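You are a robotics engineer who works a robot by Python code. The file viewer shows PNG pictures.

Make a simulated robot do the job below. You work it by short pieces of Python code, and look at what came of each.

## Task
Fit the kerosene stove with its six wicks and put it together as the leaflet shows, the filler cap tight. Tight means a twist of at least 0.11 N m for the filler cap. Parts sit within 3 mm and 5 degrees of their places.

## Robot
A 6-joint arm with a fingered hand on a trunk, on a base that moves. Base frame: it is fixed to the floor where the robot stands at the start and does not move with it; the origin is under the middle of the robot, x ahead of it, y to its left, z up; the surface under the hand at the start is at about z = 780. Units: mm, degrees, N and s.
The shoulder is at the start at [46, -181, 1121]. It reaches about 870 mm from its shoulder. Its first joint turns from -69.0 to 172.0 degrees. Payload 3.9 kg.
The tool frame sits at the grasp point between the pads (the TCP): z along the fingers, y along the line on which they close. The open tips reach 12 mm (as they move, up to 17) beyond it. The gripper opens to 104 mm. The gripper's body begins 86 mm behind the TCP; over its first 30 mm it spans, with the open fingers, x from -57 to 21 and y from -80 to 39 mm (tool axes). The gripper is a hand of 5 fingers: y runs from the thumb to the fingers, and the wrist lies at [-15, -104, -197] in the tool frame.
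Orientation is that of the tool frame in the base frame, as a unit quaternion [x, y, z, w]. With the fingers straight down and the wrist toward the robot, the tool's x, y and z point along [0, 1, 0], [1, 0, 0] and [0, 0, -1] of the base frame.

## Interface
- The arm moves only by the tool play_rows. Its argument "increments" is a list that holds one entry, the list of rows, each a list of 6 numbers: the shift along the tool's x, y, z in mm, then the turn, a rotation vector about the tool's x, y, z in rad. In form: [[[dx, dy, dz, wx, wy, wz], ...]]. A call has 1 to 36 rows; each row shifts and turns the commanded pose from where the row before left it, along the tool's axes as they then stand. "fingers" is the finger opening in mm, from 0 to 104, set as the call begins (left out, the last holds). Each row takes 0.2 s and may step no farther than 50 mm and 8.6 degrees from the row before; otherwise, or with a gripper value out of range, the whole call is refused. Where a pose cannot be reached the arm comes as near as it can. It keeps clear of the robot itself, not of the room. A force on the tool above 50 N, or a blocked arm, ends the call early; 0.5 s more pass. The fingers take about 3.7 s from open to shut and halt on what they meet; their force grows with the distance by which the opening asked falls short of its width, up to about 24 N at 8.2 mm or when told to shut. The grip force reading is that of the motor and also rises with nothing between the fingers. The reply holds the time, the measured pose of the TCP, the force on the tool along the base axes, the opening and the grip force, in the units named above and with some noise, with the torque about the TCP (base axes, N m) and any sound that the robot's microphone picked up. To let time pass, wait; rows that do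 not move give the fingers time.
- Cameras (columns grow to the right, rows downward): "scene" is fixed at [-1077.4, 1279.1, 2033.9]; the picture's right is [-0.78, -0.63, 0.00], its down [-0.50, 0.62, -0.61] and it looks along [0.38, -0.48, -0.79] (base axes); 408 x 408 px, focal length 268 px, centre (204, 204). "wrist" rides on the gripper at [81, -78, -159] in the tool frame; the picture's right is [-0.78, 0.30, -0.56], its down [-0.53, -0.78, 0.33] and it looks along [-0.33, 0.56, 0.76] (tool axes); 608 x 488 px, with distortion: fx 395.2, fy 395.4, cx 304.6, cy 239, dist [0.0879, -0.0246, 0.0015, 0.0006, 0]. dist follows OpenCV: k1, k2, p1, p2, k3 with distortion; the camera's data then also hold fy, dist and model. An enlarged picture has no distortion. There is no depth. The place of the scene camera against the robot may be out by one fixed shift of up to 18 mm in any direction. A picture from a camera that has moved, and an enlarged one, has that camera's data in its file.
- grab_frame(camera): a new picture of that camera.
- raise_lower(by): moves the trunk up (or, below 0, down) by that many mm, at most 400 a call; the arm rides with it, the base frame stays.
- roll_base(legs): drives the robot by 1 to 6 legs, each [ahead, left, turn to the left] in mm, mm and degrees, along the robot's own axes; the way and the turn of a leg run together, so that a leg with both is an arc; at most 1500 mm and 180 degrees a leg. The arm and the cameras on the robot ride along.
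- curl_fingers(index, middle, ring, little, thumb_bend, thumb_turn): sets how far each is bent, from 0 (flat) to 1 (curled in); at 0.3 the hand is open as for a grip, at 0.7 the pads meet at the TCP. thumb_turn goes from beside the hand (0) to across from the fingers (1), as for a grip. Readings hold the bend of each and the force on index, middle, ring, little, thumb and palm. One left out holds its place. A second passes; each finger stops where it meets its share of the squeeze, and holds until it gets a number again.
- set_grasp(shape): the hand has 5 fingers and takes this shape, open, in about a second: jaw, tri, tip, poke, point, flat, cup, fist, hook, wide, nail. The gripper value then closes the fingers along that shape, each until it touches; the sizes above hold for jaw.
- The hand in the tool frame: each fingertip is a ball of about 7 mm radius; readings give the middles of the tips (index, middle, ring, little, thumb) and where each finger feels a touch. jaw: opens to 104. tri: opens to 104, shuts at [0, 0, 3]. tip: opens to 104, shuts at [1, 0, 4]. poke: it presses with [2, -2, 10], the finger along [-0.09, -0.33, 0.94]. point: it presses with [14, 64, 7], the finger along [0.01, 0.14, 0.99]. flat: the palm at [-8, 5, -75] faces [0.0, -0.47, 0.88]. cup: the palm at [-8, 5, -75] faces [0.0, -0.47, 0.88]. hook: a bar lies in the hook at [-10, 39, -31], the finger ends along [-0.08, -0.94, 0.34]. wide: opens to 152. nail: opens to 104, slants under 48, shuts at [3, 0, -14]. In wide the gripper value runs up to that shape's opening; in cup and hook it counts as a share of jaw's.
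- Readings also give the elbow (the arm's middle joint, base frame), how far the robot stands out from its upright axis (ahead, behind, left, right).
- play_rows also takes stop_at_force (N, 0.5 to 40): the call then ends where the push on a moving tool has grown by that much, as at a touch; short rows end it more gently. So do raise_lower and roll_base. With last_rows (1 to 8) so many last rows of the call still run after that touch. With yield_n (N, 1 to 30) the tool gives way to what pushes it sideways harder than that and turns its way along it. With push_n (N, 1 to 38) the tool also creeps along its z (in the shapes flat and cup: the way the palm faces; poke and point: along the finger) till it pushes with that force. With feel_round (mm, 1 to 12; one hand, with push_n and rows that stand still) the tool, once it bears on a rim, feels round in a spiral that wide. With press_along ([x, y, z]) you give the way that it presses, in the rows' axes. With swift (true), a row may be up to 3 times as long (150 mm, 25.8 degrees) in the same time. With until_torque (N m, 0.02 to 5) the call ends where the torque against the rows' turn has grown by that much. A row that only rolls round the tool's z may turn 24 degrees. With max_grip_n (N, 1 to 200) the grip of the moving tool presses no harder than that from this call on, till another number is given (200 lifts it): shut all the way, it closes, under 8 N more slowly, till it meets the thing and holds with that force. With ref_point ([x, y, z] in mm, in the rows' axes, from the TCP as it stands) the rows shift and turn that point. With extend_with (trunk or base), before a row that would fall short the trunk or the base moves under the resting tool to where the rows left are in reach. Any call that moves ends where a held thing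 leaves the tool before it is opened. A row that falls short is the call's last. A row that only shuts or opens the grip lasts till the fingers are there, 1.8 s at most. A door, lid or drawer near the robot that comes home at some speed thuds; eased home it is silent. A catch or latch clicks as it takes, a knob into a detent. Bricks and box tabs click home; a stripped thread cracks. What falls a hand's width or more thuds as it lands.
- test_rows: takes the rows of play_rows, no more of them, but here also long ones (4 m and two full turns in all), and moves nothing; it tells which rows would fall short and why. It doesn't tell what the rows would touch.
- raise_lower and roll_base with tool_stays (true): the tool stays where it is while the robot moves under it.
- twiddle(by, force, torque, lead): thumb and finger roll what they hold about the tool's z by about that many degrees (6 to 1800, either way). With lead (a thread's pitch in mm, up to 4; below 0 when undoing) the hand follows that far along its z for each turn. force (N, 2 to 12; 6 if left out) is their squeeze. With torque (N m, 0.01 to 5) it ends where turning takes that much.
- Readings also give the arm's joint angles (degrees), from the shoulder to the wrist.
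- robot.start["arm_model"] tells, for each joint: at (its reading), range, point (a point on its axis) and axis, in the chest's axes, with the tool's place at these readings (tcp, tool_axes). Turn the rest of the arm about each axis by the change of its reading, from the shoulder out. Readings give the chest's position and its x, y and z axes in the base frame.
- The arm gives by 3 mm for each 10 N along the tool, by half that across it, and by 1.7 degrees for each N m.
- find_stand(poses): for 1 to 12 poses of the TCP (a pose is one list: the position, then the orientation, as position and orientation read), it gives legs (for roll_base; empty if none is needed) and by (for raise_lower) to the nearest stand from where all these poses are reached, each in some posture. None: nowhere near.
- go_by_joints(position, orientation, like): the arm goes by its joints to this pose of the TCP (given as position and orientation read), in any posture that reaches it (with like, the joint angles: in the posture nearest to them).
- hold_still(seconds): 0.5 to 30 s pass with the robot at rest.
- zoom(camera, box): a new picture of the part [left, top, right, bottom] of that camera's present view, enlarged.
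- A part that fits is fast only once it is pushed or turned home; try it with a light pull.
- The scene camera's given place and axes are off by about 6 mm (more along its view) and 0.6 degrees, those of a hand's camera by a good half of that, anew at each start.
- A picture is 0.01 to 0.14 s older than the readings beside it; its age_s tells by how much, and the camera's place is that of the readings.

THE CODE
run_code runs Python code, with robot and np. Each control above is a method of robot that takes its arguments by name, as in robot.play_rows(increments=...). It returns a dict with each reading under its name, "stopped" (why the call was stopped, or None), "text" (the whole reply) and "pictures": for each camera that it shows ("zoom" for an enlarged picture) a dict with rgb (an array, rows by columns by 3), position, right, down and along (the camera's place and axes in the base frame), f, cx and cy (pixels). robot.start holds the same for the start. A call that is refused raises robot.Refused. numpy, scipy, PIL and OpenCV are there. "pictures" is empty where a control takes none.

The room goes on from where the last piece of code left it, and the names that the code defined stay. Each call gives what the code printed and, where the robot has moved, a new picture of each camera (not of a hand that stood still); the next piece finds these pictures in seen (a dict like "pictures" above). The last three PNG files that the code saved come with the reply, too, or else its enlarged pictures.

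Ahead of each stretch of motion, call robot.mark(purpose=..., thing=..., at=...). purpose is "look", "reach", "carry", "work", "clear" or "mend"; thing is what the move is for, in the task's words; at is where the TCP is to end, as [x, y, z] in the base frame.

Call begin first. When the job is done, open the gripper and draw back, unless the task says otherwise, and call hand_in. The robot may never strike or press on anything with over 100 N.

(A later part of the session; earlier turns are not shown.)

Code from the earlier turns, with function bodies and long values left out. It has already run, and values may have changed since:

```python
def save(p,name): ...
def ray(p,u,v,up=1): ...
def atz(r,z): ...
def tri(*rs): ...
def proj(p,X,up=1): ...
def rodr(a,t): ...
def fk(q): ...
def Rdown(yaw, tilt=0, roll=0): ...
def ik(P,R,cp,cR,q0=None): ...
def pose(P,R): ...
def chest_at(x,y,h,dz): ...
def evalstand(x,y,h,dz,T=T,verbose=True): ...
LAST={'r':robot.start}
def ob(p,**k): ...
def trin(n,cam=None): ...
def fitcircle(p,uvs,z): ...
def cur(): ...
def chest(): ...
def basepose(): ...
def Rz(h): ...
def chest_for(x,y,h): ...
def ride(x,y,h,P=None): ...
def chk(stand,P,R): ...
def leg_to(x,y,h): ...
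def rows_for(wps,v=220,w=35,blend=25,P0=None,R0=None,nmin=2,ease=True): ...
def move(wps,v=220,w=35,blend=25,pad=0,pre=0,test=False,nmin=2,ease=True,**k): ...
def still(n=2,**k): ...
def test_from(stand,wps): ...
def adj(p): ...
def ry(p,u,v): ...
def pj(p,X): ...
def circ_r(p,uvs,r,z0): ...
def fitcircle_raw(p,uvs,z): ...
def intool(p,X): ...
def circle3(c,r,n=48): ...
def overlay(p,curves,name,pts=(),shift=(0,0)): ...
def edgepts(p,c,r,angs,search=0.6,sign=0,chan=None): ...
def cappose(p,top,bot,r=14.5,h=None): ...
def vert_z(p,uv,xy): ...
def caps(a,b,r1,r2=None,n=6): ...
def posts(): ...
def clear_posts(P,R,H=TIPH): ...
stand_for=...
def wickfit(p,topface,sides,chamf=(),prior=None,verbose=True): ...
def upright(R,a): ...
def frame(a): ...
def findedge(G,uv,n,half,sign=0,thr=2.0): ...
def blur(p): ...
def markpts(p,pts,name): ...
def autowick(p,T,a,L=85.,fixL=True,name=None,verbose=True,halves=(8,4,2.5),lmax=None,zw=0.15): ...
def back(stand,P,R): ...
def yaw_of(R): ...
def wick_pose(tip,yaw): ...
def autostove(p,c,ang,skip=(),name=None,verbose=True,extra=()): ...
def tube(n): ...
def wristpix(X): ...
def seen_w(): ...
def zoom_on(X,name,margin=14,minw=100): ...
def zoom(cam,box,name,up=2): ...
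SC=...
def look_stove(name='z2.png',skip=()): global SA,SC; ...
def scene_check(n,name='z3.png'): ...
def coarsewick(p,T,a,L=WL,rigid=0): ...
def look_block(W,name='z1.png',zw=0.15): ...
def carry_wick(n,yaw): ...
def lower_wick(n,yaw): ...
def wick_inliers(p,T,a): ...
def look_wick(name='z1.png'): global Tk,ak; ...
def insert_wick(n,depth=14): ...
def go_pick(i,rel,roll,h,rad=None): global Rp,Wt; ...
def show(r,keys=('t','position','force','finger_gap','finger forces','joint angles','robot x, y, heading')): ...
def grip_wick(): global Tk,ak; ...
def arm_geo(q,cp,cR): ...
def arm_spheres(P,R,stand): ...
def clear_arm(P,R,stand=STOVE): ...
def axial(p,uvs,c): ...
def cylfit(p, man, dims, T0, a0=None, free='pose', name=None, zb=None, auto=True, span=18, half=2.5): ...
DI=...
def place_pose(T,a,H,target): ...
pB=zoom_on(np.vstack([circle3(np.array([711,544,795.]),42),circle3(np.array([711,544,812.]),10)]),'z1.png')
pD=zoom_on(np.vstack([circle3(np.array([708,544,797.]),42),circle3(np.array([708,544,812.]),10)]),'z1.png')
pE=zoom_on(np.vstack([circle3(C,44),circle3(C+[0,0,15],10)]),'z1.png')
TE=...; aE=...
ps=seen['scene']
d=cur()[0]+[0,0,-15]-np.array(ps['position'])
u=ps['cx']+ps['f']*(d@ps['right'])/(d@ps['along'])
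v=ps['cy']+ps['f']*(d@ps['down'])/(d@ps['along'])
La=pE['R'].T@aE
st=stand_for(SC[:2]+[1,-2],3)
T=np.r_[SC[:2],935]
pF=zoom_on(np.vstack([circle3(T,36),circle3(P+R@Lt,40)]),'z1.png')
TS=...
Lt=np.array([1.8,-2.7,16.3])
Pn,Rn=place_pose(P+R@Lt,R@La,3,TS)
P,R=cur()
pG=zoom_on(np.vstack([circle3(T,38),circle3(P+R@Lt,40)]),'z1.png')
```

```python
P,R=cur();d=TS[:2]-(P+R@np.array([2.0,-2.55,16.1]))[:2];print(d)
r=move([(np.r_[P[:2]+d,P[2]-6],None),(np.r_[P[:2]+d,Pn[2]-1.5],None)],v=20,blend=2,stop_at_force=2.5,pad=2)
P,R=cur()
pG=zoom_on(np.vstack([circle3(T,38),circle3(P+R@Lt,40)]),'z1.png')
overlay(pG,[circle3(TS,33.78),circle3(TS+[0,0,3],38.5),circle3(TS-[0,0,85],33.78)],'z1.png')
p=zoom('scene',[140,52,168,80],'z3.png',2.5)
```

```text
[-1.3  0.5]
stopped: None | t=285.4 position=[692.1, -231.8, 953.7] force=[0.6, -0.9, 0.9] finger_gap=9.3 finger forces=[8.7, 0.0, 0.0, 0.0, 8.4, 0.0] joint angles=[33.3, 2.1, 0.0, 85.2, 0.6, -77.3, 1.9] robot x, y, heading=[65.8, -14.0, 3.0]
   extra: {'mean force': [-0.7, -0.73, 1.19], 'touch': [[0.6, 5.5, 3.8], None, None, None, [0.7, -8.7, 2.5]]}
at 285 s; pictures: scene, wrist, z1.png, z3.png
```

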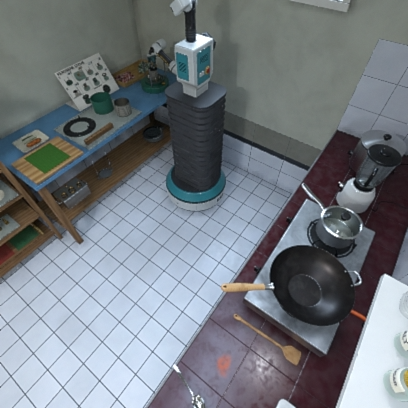

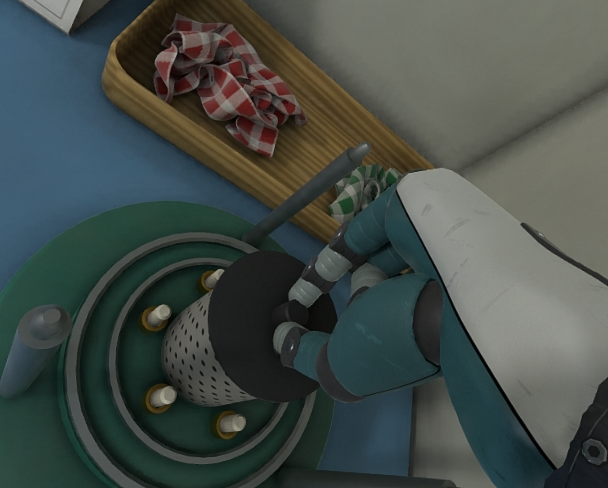

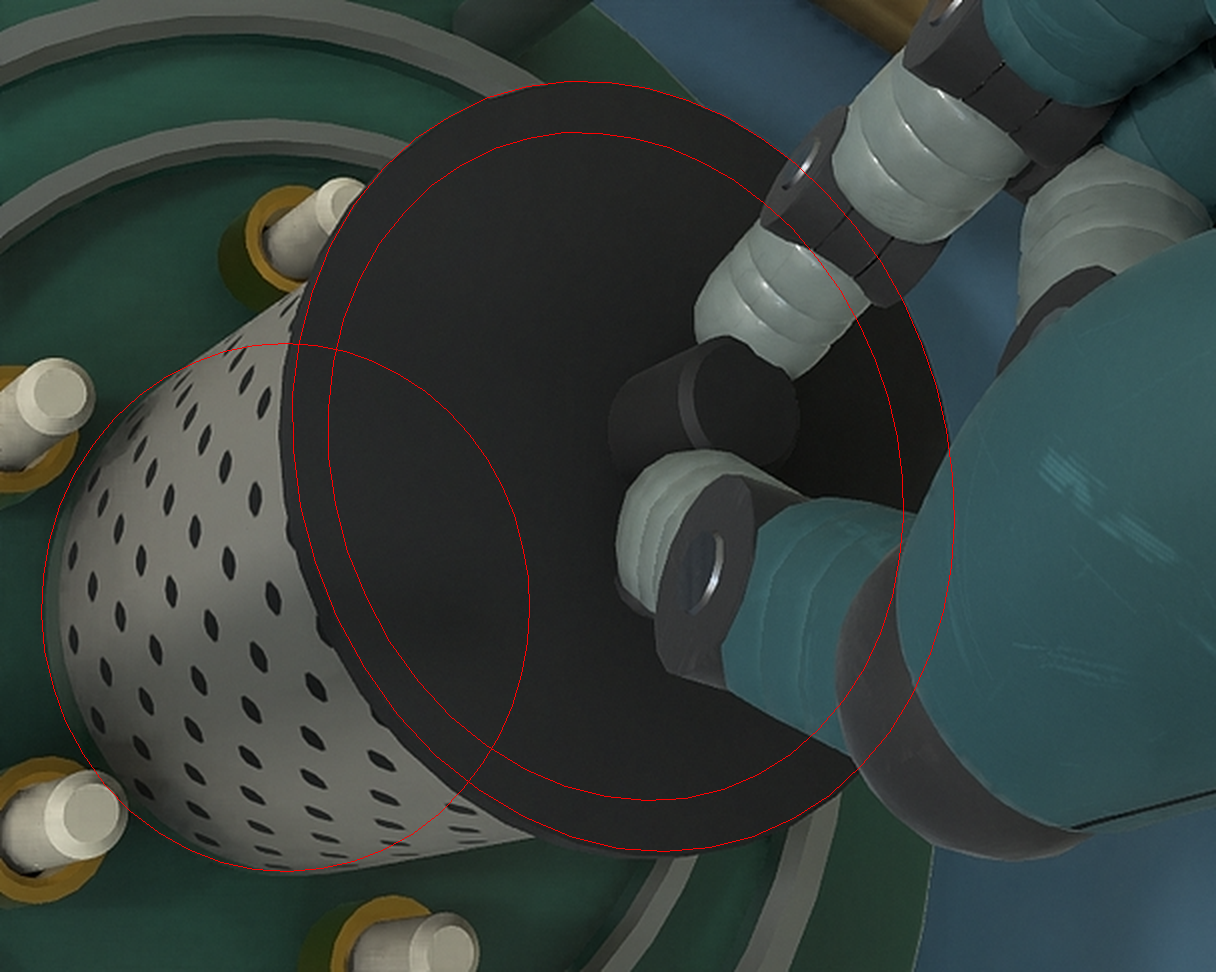

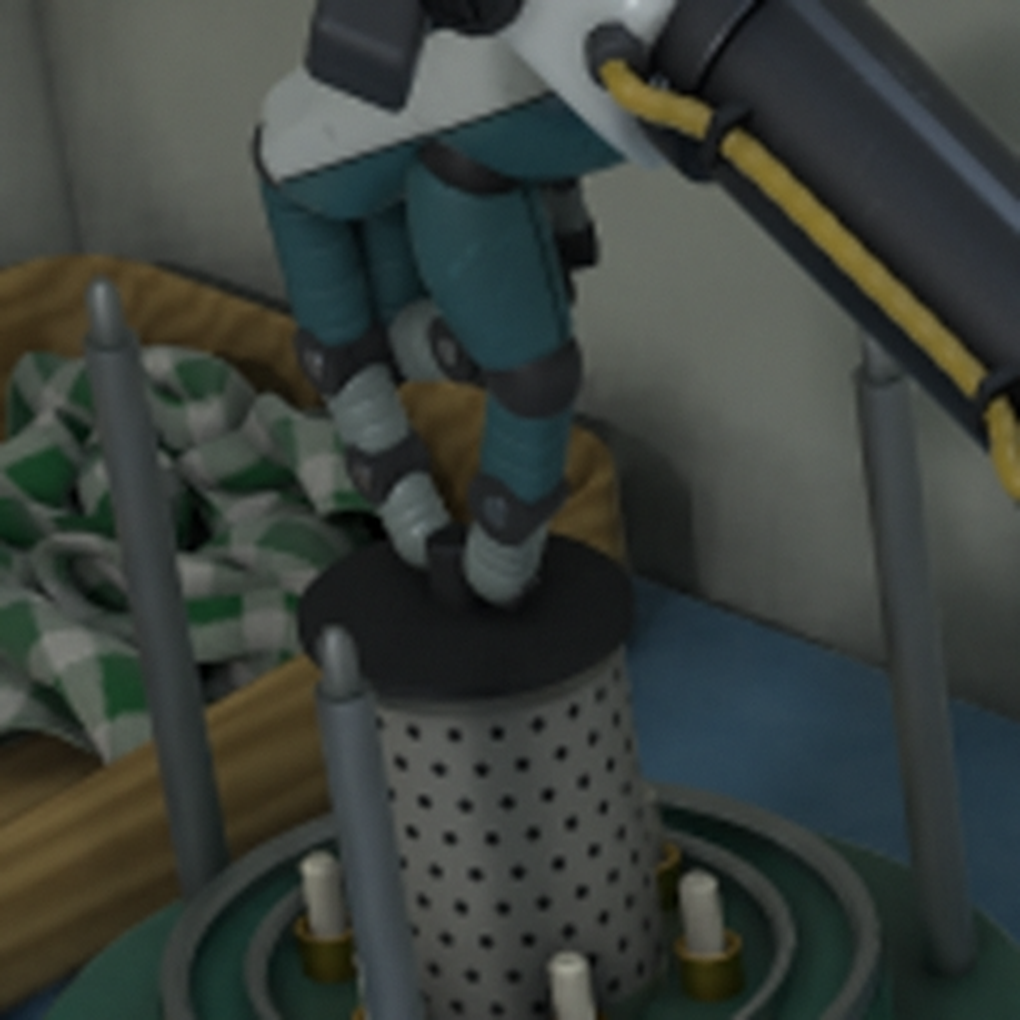

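```python
P,R=cur()
robot.mark(purpose='clear',thing='lid of the inner sleeve',at=[float(P[0]),float(P[1]),1015.])
r=move([((P[0],P[1],975),None),((P[0],P[1],1015),Rdown(2))],pre=3,fingers=40,blend=10)
pG=zoom_on(np.vstack([circle3(T,40),circle3(T-[0,0,80],66)]),'z1.png')
overlay(pG,[circle3(TS+[0,0,3],38.5),circle3(TS-[0,0,85],33.78)],'z1.png')
p=zoom('scene',[140,56,168,84],'z3.png',2.5)
for h in (60,66,72,78):print(h,stand_for((601,211),h))
```

```text
stopped: None | t=287.9 position=[692.6, -230.5, 1014.3] force=[-1.1, 1.2, 0.5] finger_gap=41.2 finger forces=[0.1, 0.0, 0.0, 0.1, 0.1, 0.0] joint angles=[40.6, 2.4, 0.0, 86.2, 1.7, -89.1, 0.7] robot x, y, heading=[65.8, -14.0, 3.0]
60 (np.float64(78.04807489239658), np.float64(-196.76436090743846), 60)
66 (np.float64(123.53584227647042), np.float64(-249.19394616765703), 66)
72 (np.float64(174.25480688836154), np.float64(-296.5815502518886), 72)
78 (np.float64(229.6492811381567), np.float64(-338.4079846532924), 78)
at 288 s; pictures: scene, wrist, z1.png, z3.png
```

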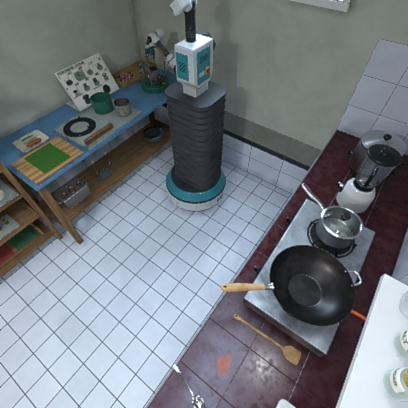

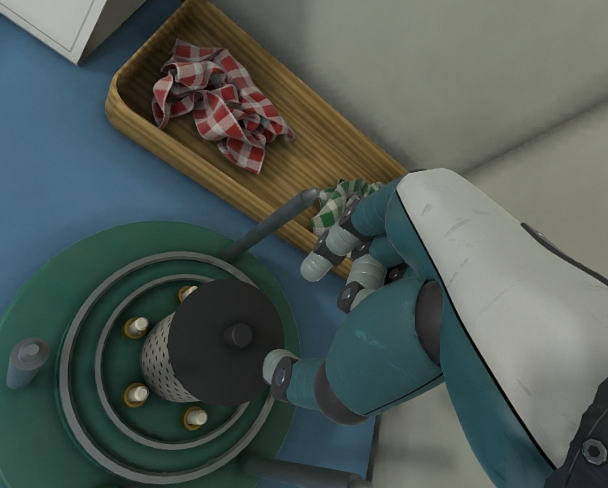

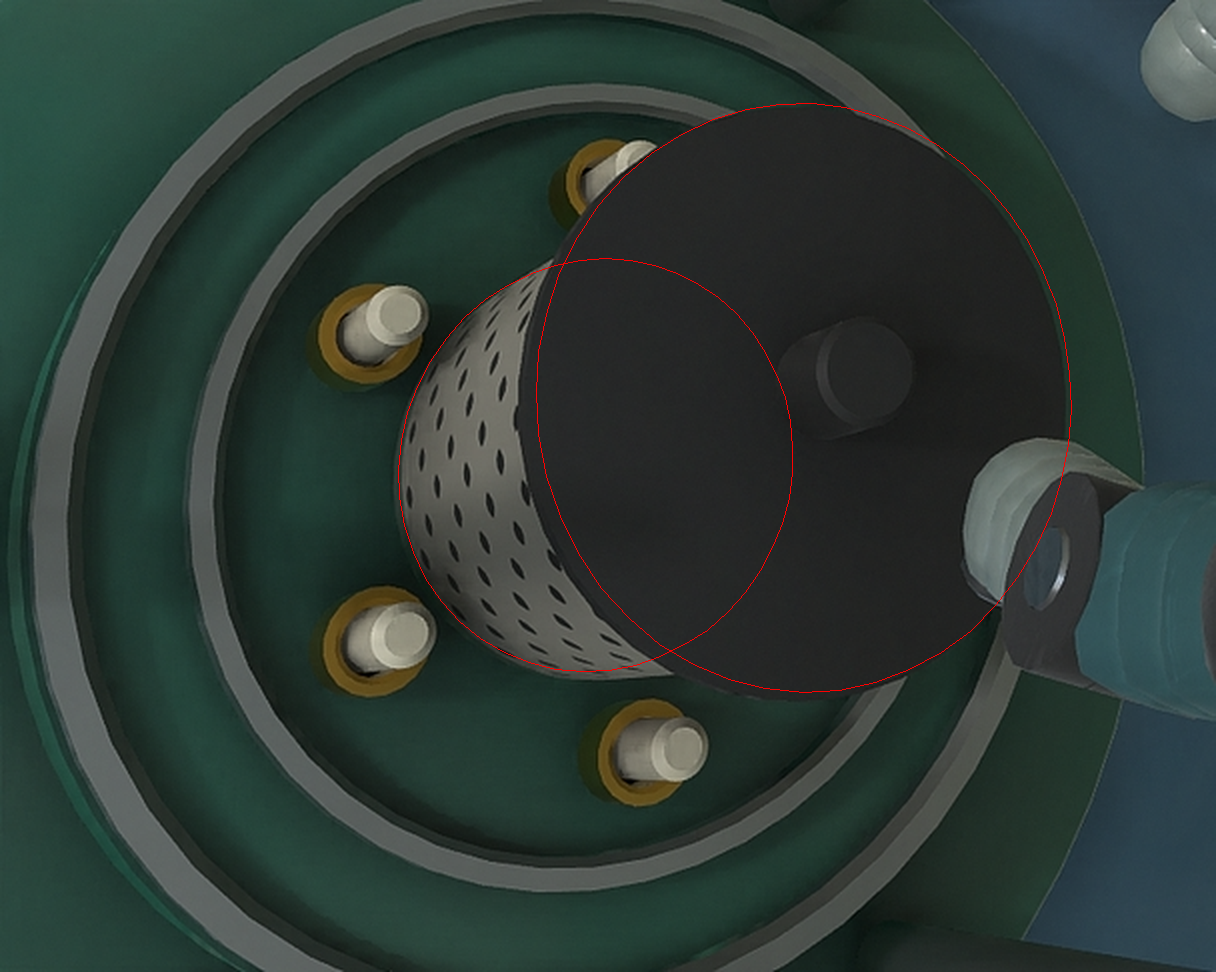

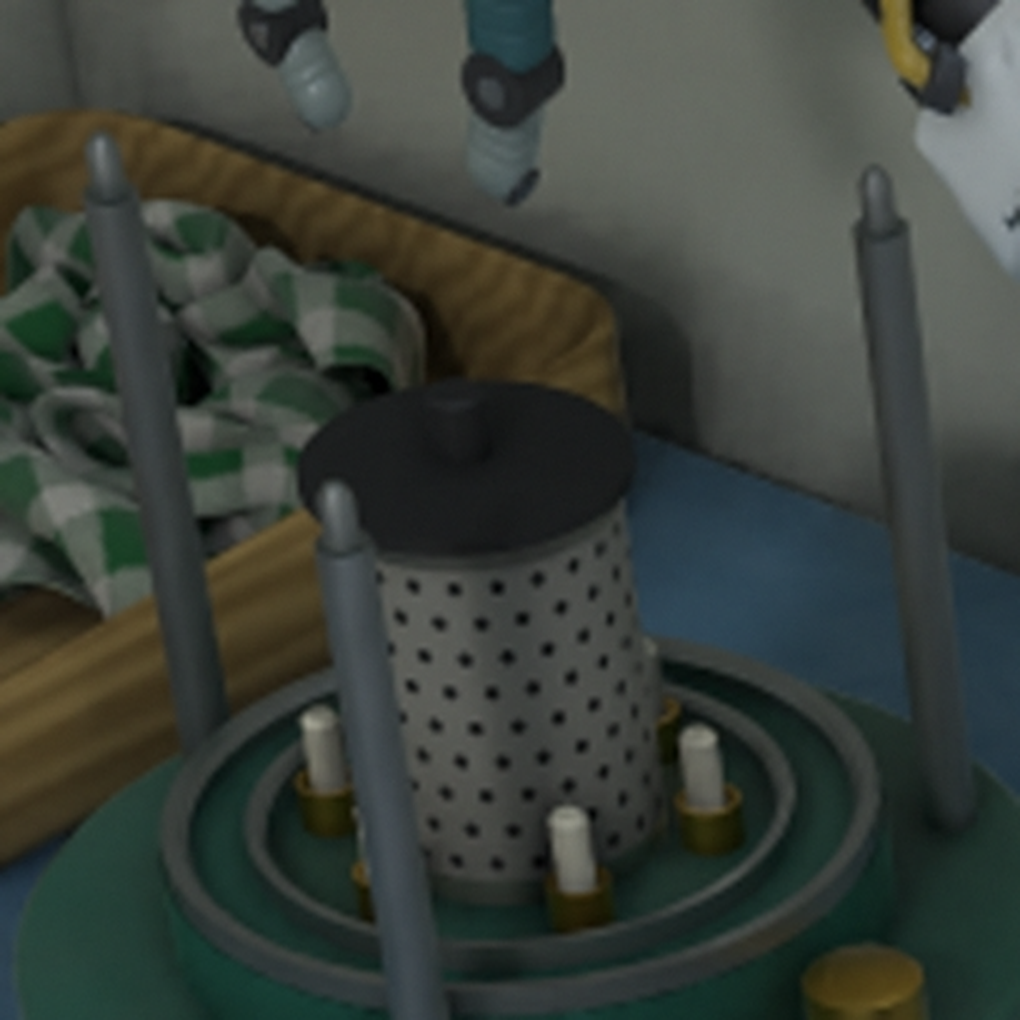

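```python
for j in robot.start['arm_model']['joints'] if 'joints' in robot.start['arm_model'] else []:
    print(j.get('range'))
b=basepose()
st=(b[0],b[1],48)
for z in (1015,870,1085):chk(st,(601,211,z),Rdown(80))
test_from(st,[((601,211,940),Rdown(80)),((601,211,866),None),((601,211,1085),None)])
st2=(b[0],b[1],3)
for y in (-25,-15,0,30):
    for z in (1085,930):chk(st2,(SC[0],SC[1],z),Rdown(y))
st2=(b[0],b[1],8)
for y in (-25,):
    for z in (1100,1085,930):chk(st2,(SC[0],SC[1],z),Rdown(y))
print(clear_arm(np.array([SC[0],SC[1],930]),Rdown(-25),st2))
```

```text
(np.float64(65.8), np.float64(-14.0), 48) [ 601  211 1015] q [  29.9   15.5  106.8   34.8 -100.8  -18.2] err 0.0 elbow [ 398.   -52.2 1028.1]
(np.float64(65.8), np.float64(-14.0), 48) [601 211 870] q [ 19.6  12.3  93.7  31.  -80.4 -29.1] err 0.0 elbow [351.8 -75.8 995.5]
(np.float64(65.8), np.float64(-14.0), 48) [ 601  211 1085] q [  38.    16.4  109.    37.6 -110.   -13.6] err 0.0 elbow [ 424.7  -30.  1057.5]
(np.float64(65.8), np.float64(-14.0), 48) every row is in reach
(np.float64(65.8), np.float64(-14.0), 3) [ 691.7 -229.9 1085. ] q [ 48.6  -4.5  82.9 -20.9 -97.1  21.4] err 0.0 elbow [ 350.7 -157.3 1092.8]
(np.float64(65.8), np.float64(-14.0), 3) [ 691.7 -229.9  930. ] q [ 35.2  -4.   74.8 -21.  -76.7  28. ] err 0.0 elbow [ 297.9 -162.6 1036.8]
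(np.float64(65.8), np.float64(-14.0), 3) [ 691.7 -229.9 1085. ] q [ 47.9  -2.2  85.6 -13.  -97.2  13.2] err 0.0 elbow [ 349.6 -170.5 1089.3]
(np.float64(65.8), np.float64(-14.0), 3) [ 691.7 -229.9  930. ] q [ 34.4  -2.   77.6 -13.1 -76.1  17.5] err 0.0 elbow [ 295.2 -174.6 1033.3]
(np.float64(65.8), np.float64(-14.0), 3) [ 691.7 -229.9 1085. ] q [ 47.7   1.8  87.8  -0.  -97.9   2. ] err 0.0 elbow [ 350.  -193.6 1088.2]
(np.float64(65.8), np.float64(-14.0), 3) [ 691.7 -229.9  930. ] q [ 34.2   1.6  79.8  -0.2 -76.5   2.4] err 0.0 elbow [ 295.5 -195.4 1032.5]
(np.float64(65.8), np.float64(-14.0), 3) [ 691.7 -229.9 1085. ] q [  50.3    9.7   84.8   25.6 -100.6  -20.1] err 0.0 elbow [ 357.9 -238.6 1103.3]
(np.float64(65.8), np.float64(-14.0), 3) [ 691.7 -229.9  930. ] q [ 37.9   8.7  76.4  24.9 -80.9 -27. ] err 0.0 elbow [ 311.3 -235.5 1049.2]
(np.float64(65.8), np.float64(-14.0), 8) [ 691.7 -229.9 1100. ] q [  47.7    2.1   88.2  -17.4 -102.2   22.9] err 0.0 elbow [ 364.9 -170.3 1088.3]
(np.float64(65.8), np.float64(-14.0), 8) [ 691.7 -229.9 1085. ] q [  45.9    2.1   88.2  -17.3 -100.6   23.5] err 0.0 elbow [ 358.6 -171.1 1080.3]
(np.float64(65.8), np.float64(-14.0), 8) [ 691.7 -229.9  930. ] q [ 31.9   1.9  80.3 -17.5 -79.8  30.5] err 0.0 elbow [ 300.1 -178.  1024.4]
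(array([ 92.4, 205.8, 147.6]), array([ 31.9,   1.9,  80.3, -17.5, -79.8,  30.5]))
at 288 s; pictures: scene, wrist
```

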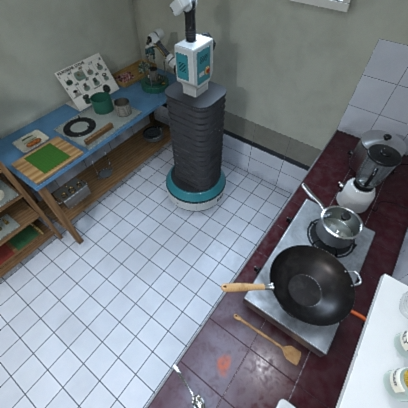

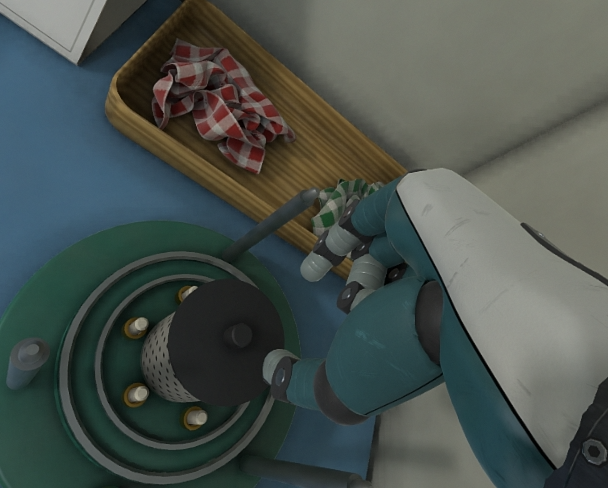

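```python
robot.mark(purpose='reach',thing='outer sleeve',at=[600.,211.,868.])
b=basepose()
show(robot.roll_base(legs=[leg_to(b[0],b[1],46)]))
r=show(robot.set_grasp(shape='wide'));print(r['fingertips'])
pH=zoom('wrist',[0,0,608,488],'z0.png',2)
r=move([((600,211,950),Rdown(76)),((600,211,905),Rdown(80))],fingers=140,pad=1)
print(r['fingertips'],r['bend'])
pI=zoom('wrist',[120,170,470,450],'z1.png',2)
def szoom(X,half,name):
    ps=seen['scene'];d=np.array(X,float)-np.array(ps['position']);u=ps['cx']+ps['f']*(d@ps['right'])/(d@ps['along']);v=ps['cy']+ps['f']*(d@ps['down'])/(d@ps['along'])
    return zoom('scene',[int(u-half),int(v-half),int(u-half)+2*half,int(v-half)+2*half],name,2.5)
p=szoom((620,220,900),18,'z2.png')
```

```text
stopped: None | t=290.2 position=[665.5, 269.8, 1013.8] force=[-0.4, 0.8, -1.2] finger_gap=41.2 finger forces=[0.1, 0.0, 0.1, 0.0, 0.1, 0.1] joint angles=[40.6, 2.3, 0.0, 86.3, 1.7, -89.1, 0.7] robot x, y, heading=[62.0, -12.2, 46.9]
stopped: None | t=291.1 position=[665.7, 269.6, 1013.7] force=[0.3, -1.1, 0.5] finger_gap=149.6 finger forces=[0.0, 0.0, 0.0, 0.0, 0.0, 0.0] joint angles=[40.6, 2.4, 0.0, 86.3, 1.7, -89.1, 0.7] robot x, y, heading=[62.0, -12.2, 46.9]
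[[5.8, 81.5, -14.2], [-10.8, 77.8, -9.9], [-27.7, 79.3, -13.6], [-47.9, 69.0, -28.3], [-1.3, -81.9, -13.8]]
stopped: None | t=293.0 position=[601.0, 209.6, 905.7] force=[0.8, 0.0, -0.1] finger_gap=140.6 finger forces=[0.1, 0.0, 0.1, 0.0, 0.0, 0.0] joint angles=[22.0, 12.1, 0.0, 97.6, 30.8, -86.3, -27.1] robot x, y, heading=[62.0, -12.2, 46.9]
[[6.2, 76.1, -8.3], [-10.9, 77.0, -8.0], [-27.0, 77.2, -12.3], [-44.9, 73.6, -33.7], [0.1, -77.7, -9.8]] [0.19, 0.2, 0.18, 0.06, 0.0, 1.0]
at 293 s; pictures: scene, wrist, z0.png, z1.png, z2.png
```

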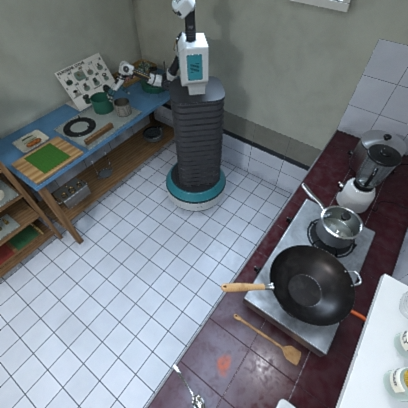

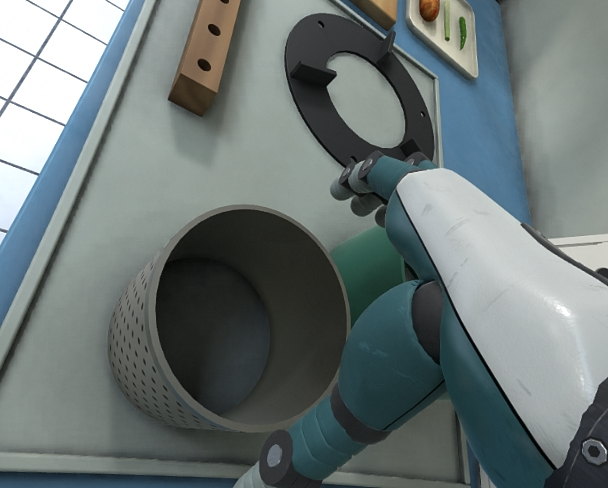

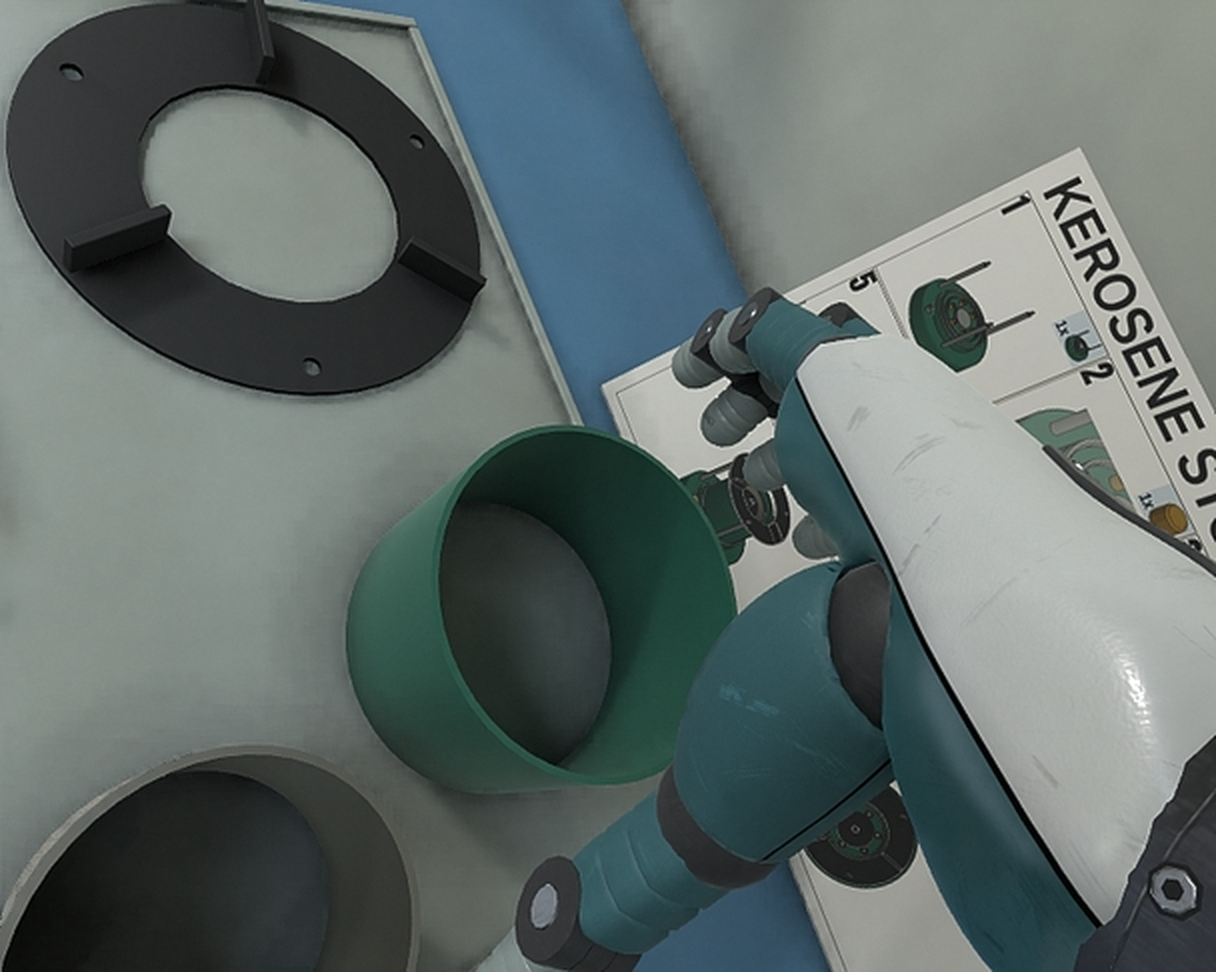

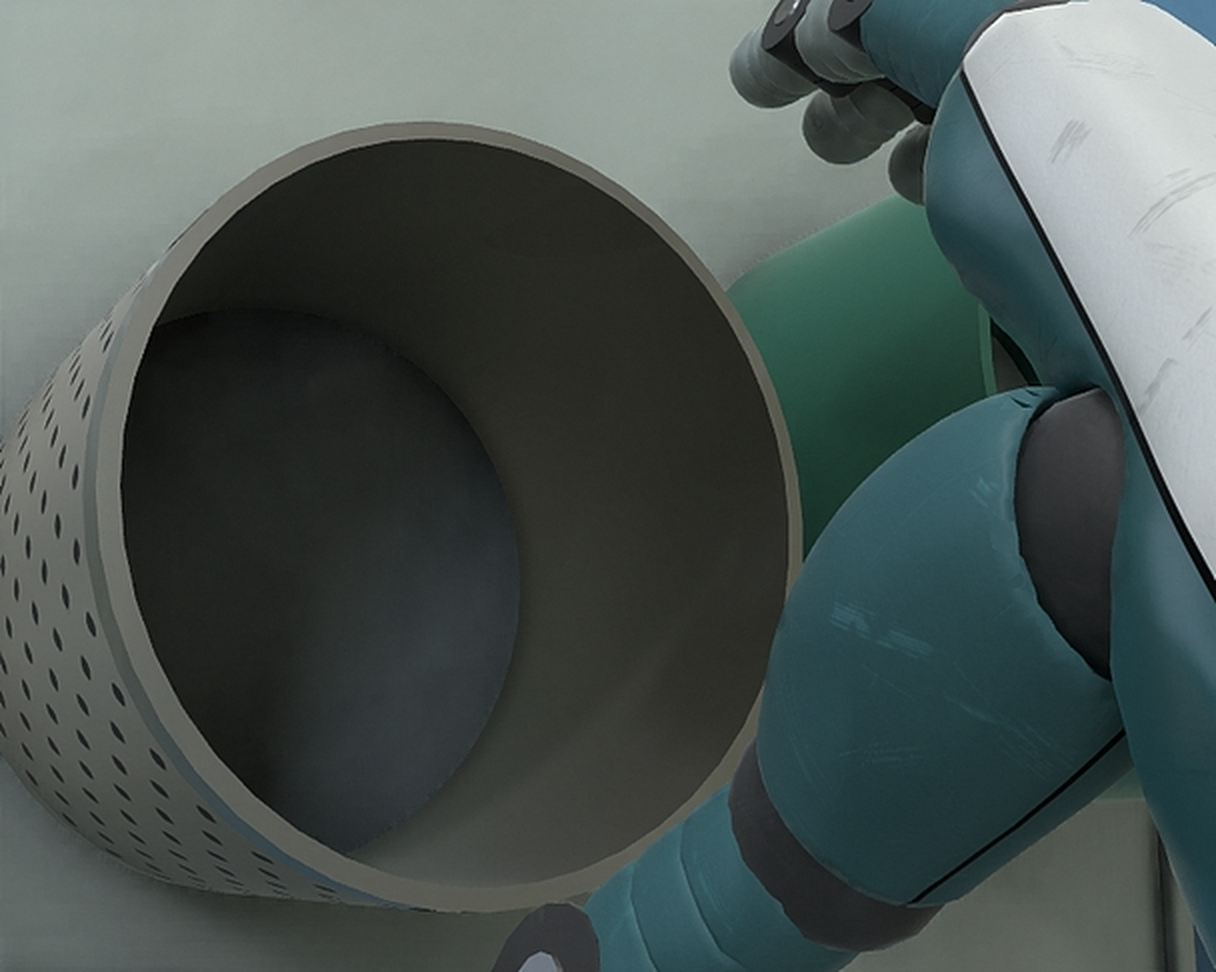

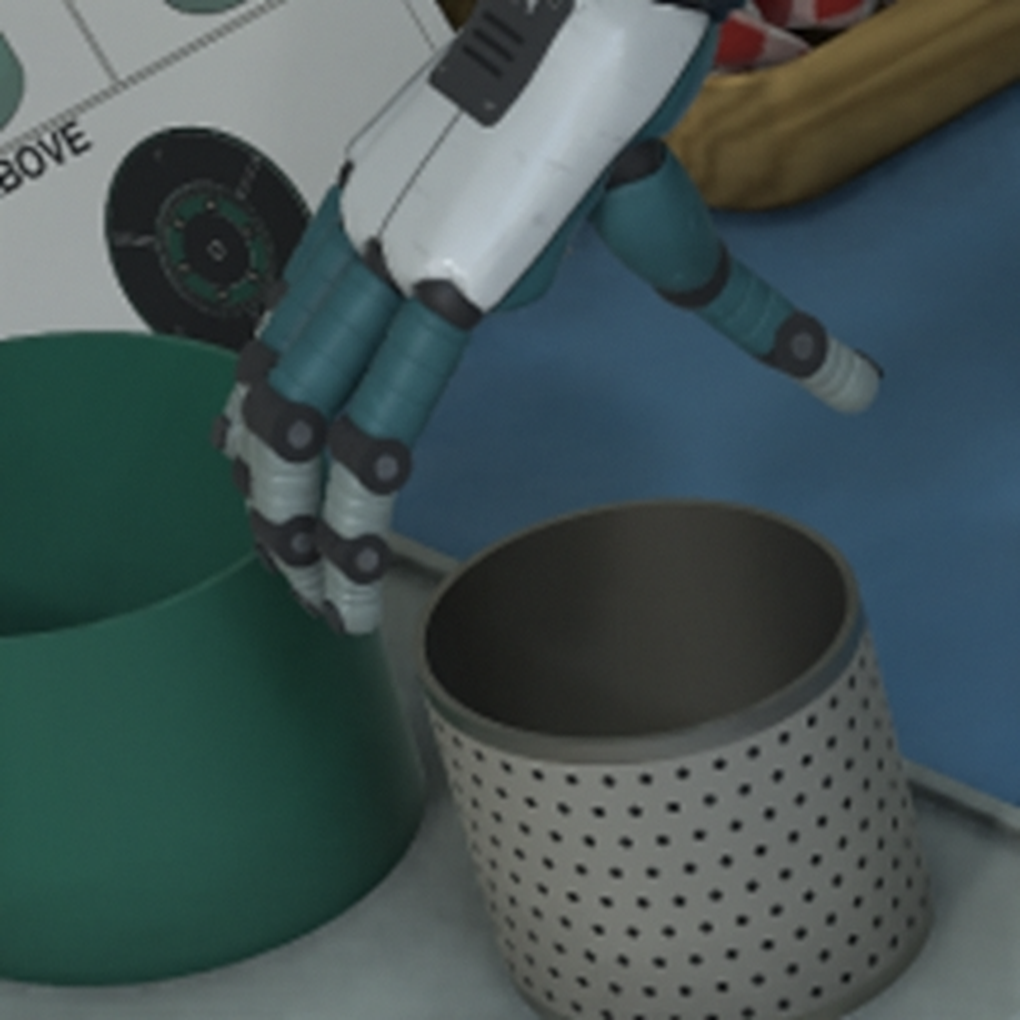

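```python
TO,aO,DO=cylfit(pI,{'ti':[(430,140),(600,190),(720,312),(785,500),(122,480),(170,290),(280,180),(160,645),(260,795),(450,886),(600,861)],
 'to':[(430,122),(600,170),(700,255),(790,440),(280,159)],'bi':[(260,309),(420,368),(505,490),(517,620),(470,760),(400,830)]},(56,58.7,90),np.array([600,211,878.]),free='dims',zb=788.3,name='z1.png',span=12)
TG,aG,DG=cylfit(pH,{'ti':[(565,431),(470,480),(440,575),(470,690),(540,760),(660,468),(720,560)],'to':[(565,425),(490,449),(665,465),(725,555),(620,784)],'bi':[(490,503),(570,548),(610,640),(585,733)],'bo':[(347,640),(375,545),(375,730),(440,786)]},(75,77.8,105),np.array([760,279,892.]),free='dims',zb=788.3,name='z2.png',span=12,half=1.5)
```

```text
top [591.6 214.5 882.5] tilt [0. 0.] bottom [591.6 214.5 788.3] dims [55.94, 58.96, 94.16] in tool [10.2  3.3 23.2] med 0.056 160
top [757.2 284.3 892.4] tilt [0. 0.] bottom [757.2 284.3 788.3] dims [74.37, 77.45, 104.15] in tool [-56.   73.9 121.2] med 0.1 140
at 293 s; pictures: z1.png, z2.png
```

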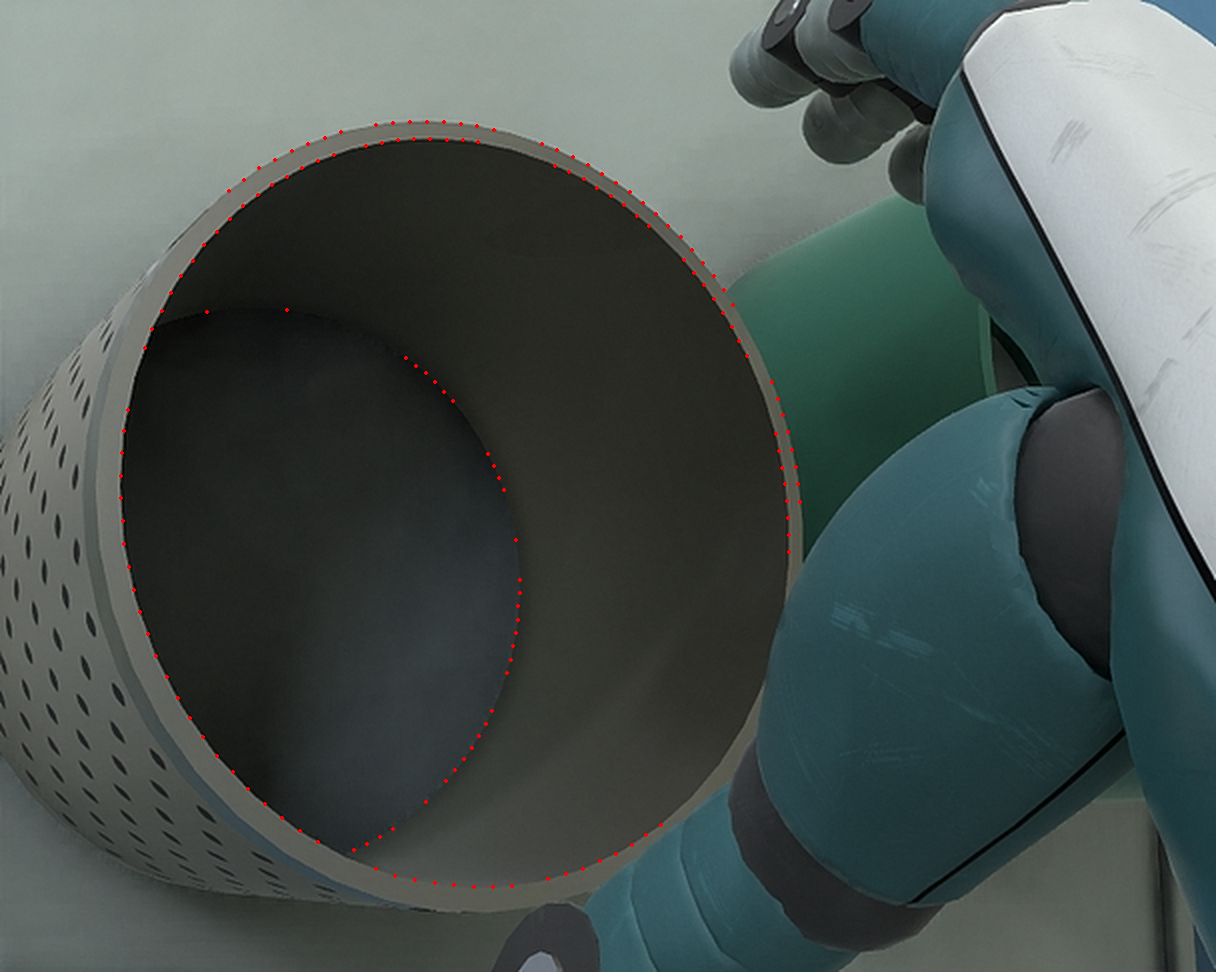

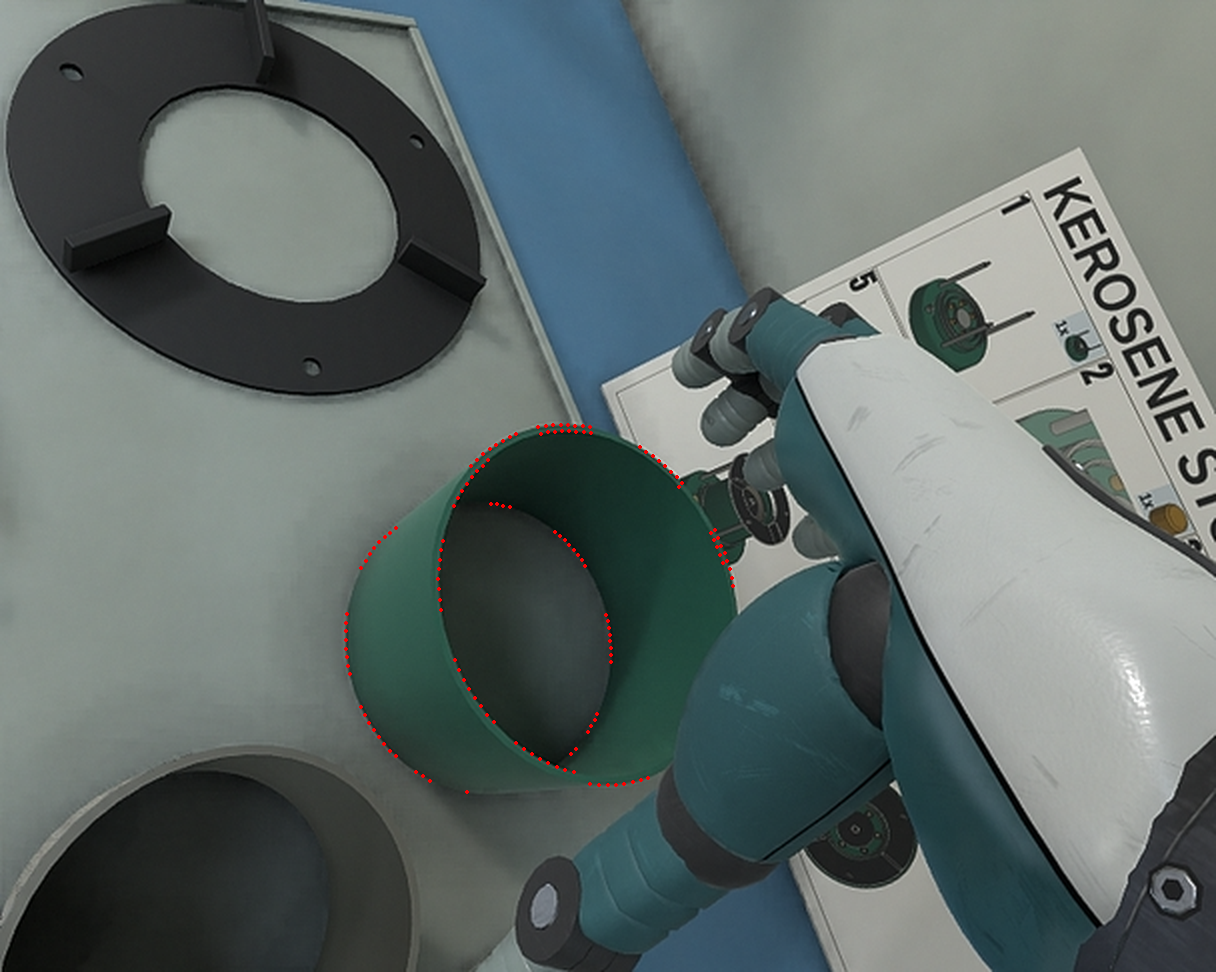

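```python
_=cylfit(pH,{'ti':[(240,755),(340,786),(400,860),(410,940),(150,782),(60,856),(12,945)],'to':[(240,744),(340,776),(405,850)],'bi':[(210,771),(290,810),(327,890)]},(56,58.7,90),np.array([600,211,878.]),free='dims',zb=788.3,span=12,half=1.5)
_=cylfit(pI,{'ti':[(430,140),(600,190),(720,312),(785,500),(122,480),(170,290),(280,180),(160,645),(260,795),(450,886),(600,861)],
 'to':[(430,122),(600,170),(700,255),(790,440),(280,159)],'bi':[(260,309),(420,368),(505,490),(517,620),(470,760),(400,830)]},DO,TO,span=12)
print(cur()[1], LAST['r']['orientation'])
for uv in [(424,640),(520,540),(690,508),(830,560),(846,610),(780,695),(620,735),(480,708)]:pass
print(fitcircle(p,[(424,640),(520,540),(690,508),(830,560),(846,610),(780,695),(620,735),(480,708)],882.5),fitcircle(p,[(424,640),(520,540),(690,508),(830,560),(846,610),(780,695),(620,735),(480,708)],879))
P,R=cur();print(pj(p,[P+R@np.array(t) for t in LAST['r']['fingertips']]))
```

```text
top [592.6 215.9 881.6] tilt [0. 0.] bottom [592.6 215.9 788.3] dims [56.12, 59.15, 93.32] in tool [ 15.  -89.5 132. ] med 0.053 83
top [591.7 214.5 882.4] tilt [-0.   0.2] bottom [591.6 214.8 788.2] dims [55.94, 58.96, 94.16] in tool [10.1  3.2 23.3] med 0.04 158
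[[-1.   0.2  0. ]
 [ 0.2  1.  -0. ]
 [-0.  -0.  -1. ]] [0.088, 0.996, -0.002, 0.001]
(array([590.3, 215.6]), np.float64(55.59), 0.92) (array([595.4, 212.3]), np.float64(55.76), 0.92)
[[359.5 604.9]
 [324.6 579.8]
 [289.2 539.7]
 [245.  431.9]
 [850.8 380.9]]
at 293 s; pictures: none, as the robot has not moved
```

```python
Rg=Rdown(80);Pg=np.r_[TO[:2],870.0]-Rg@np.array([-2.5,0,0])
robot.mark(purpose='reach',thing='outer sleeve',at=[float(x) for x in Pg])
r=move([(Pg+[0,0,20],Rg),(Pg,Rg)],v=70,blend=6,fingers=134)
print(r['fingertips'])
if max(r['finger forces'])<0.5:
    r=still(3,fingers=108,max_grip_n=12)
    print(r['fingertips'],r['bend'])
pJ=zoom('wrist',[90,150,490,470],'z1.png',2)
p=szoom((600,215,870),16,'z2.png')
```

```text
stopped: None | t=294.3 position=[589.6, 213.4, 869.8] force=[0.1, 0.5, 0.0] finger_gap=134.7 finger forces=[0.0, 0.0, 0.1, 0.0, 0.0, 0.0] joint angles=[19.5, 9.4, 0.0, 94.8, 28.3, -81.6, -29.5] robot x, y, heading=[62.0, -12.2, 46.9]
[[6.3, 72.6, -7.3], [-10.1, 73.9, -4.3], [-27.8, 75.0, -9.5], [-44.2, 70.4, -30.2], [0.4, -74.7, -7.0]]
stopped: None | t=295.8 position=[590.1, 214.3, 871.3] force=[-0.4, -1.4, 2.1] finger_gap=114.1 finger forces=[9.5, 4.7, 2.4, 0.0, 18.3, 0.1] joint angles=[19.5, 9.4, 0.0, 94.9, 28.2, -81.8, -29.4] robot x, y, heading=[62.0, -12.2, 46.9]
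   extra: {'mean force': [0.02, -0.43, 1.14], 'touch': [[7.0, 59.0, -11.9], [-10.1, 58.7, 1.4], [-25.1, 55.4, -1.0], None, [2.0, -59.0, -11.1]]}
[[5.5, 65.8, -0.2], [-11.2, 63.5, 2.1], [-28.4, 59.5, 0.3], [-42.9, 56.0, -18.8], [1.2, -64.8, -0.6]] [0.27, 0.27, 0.3, 0.32, 0.19, 0.97]
at 296 s; pictures: scene, wrist, z1.png, z2.png
```

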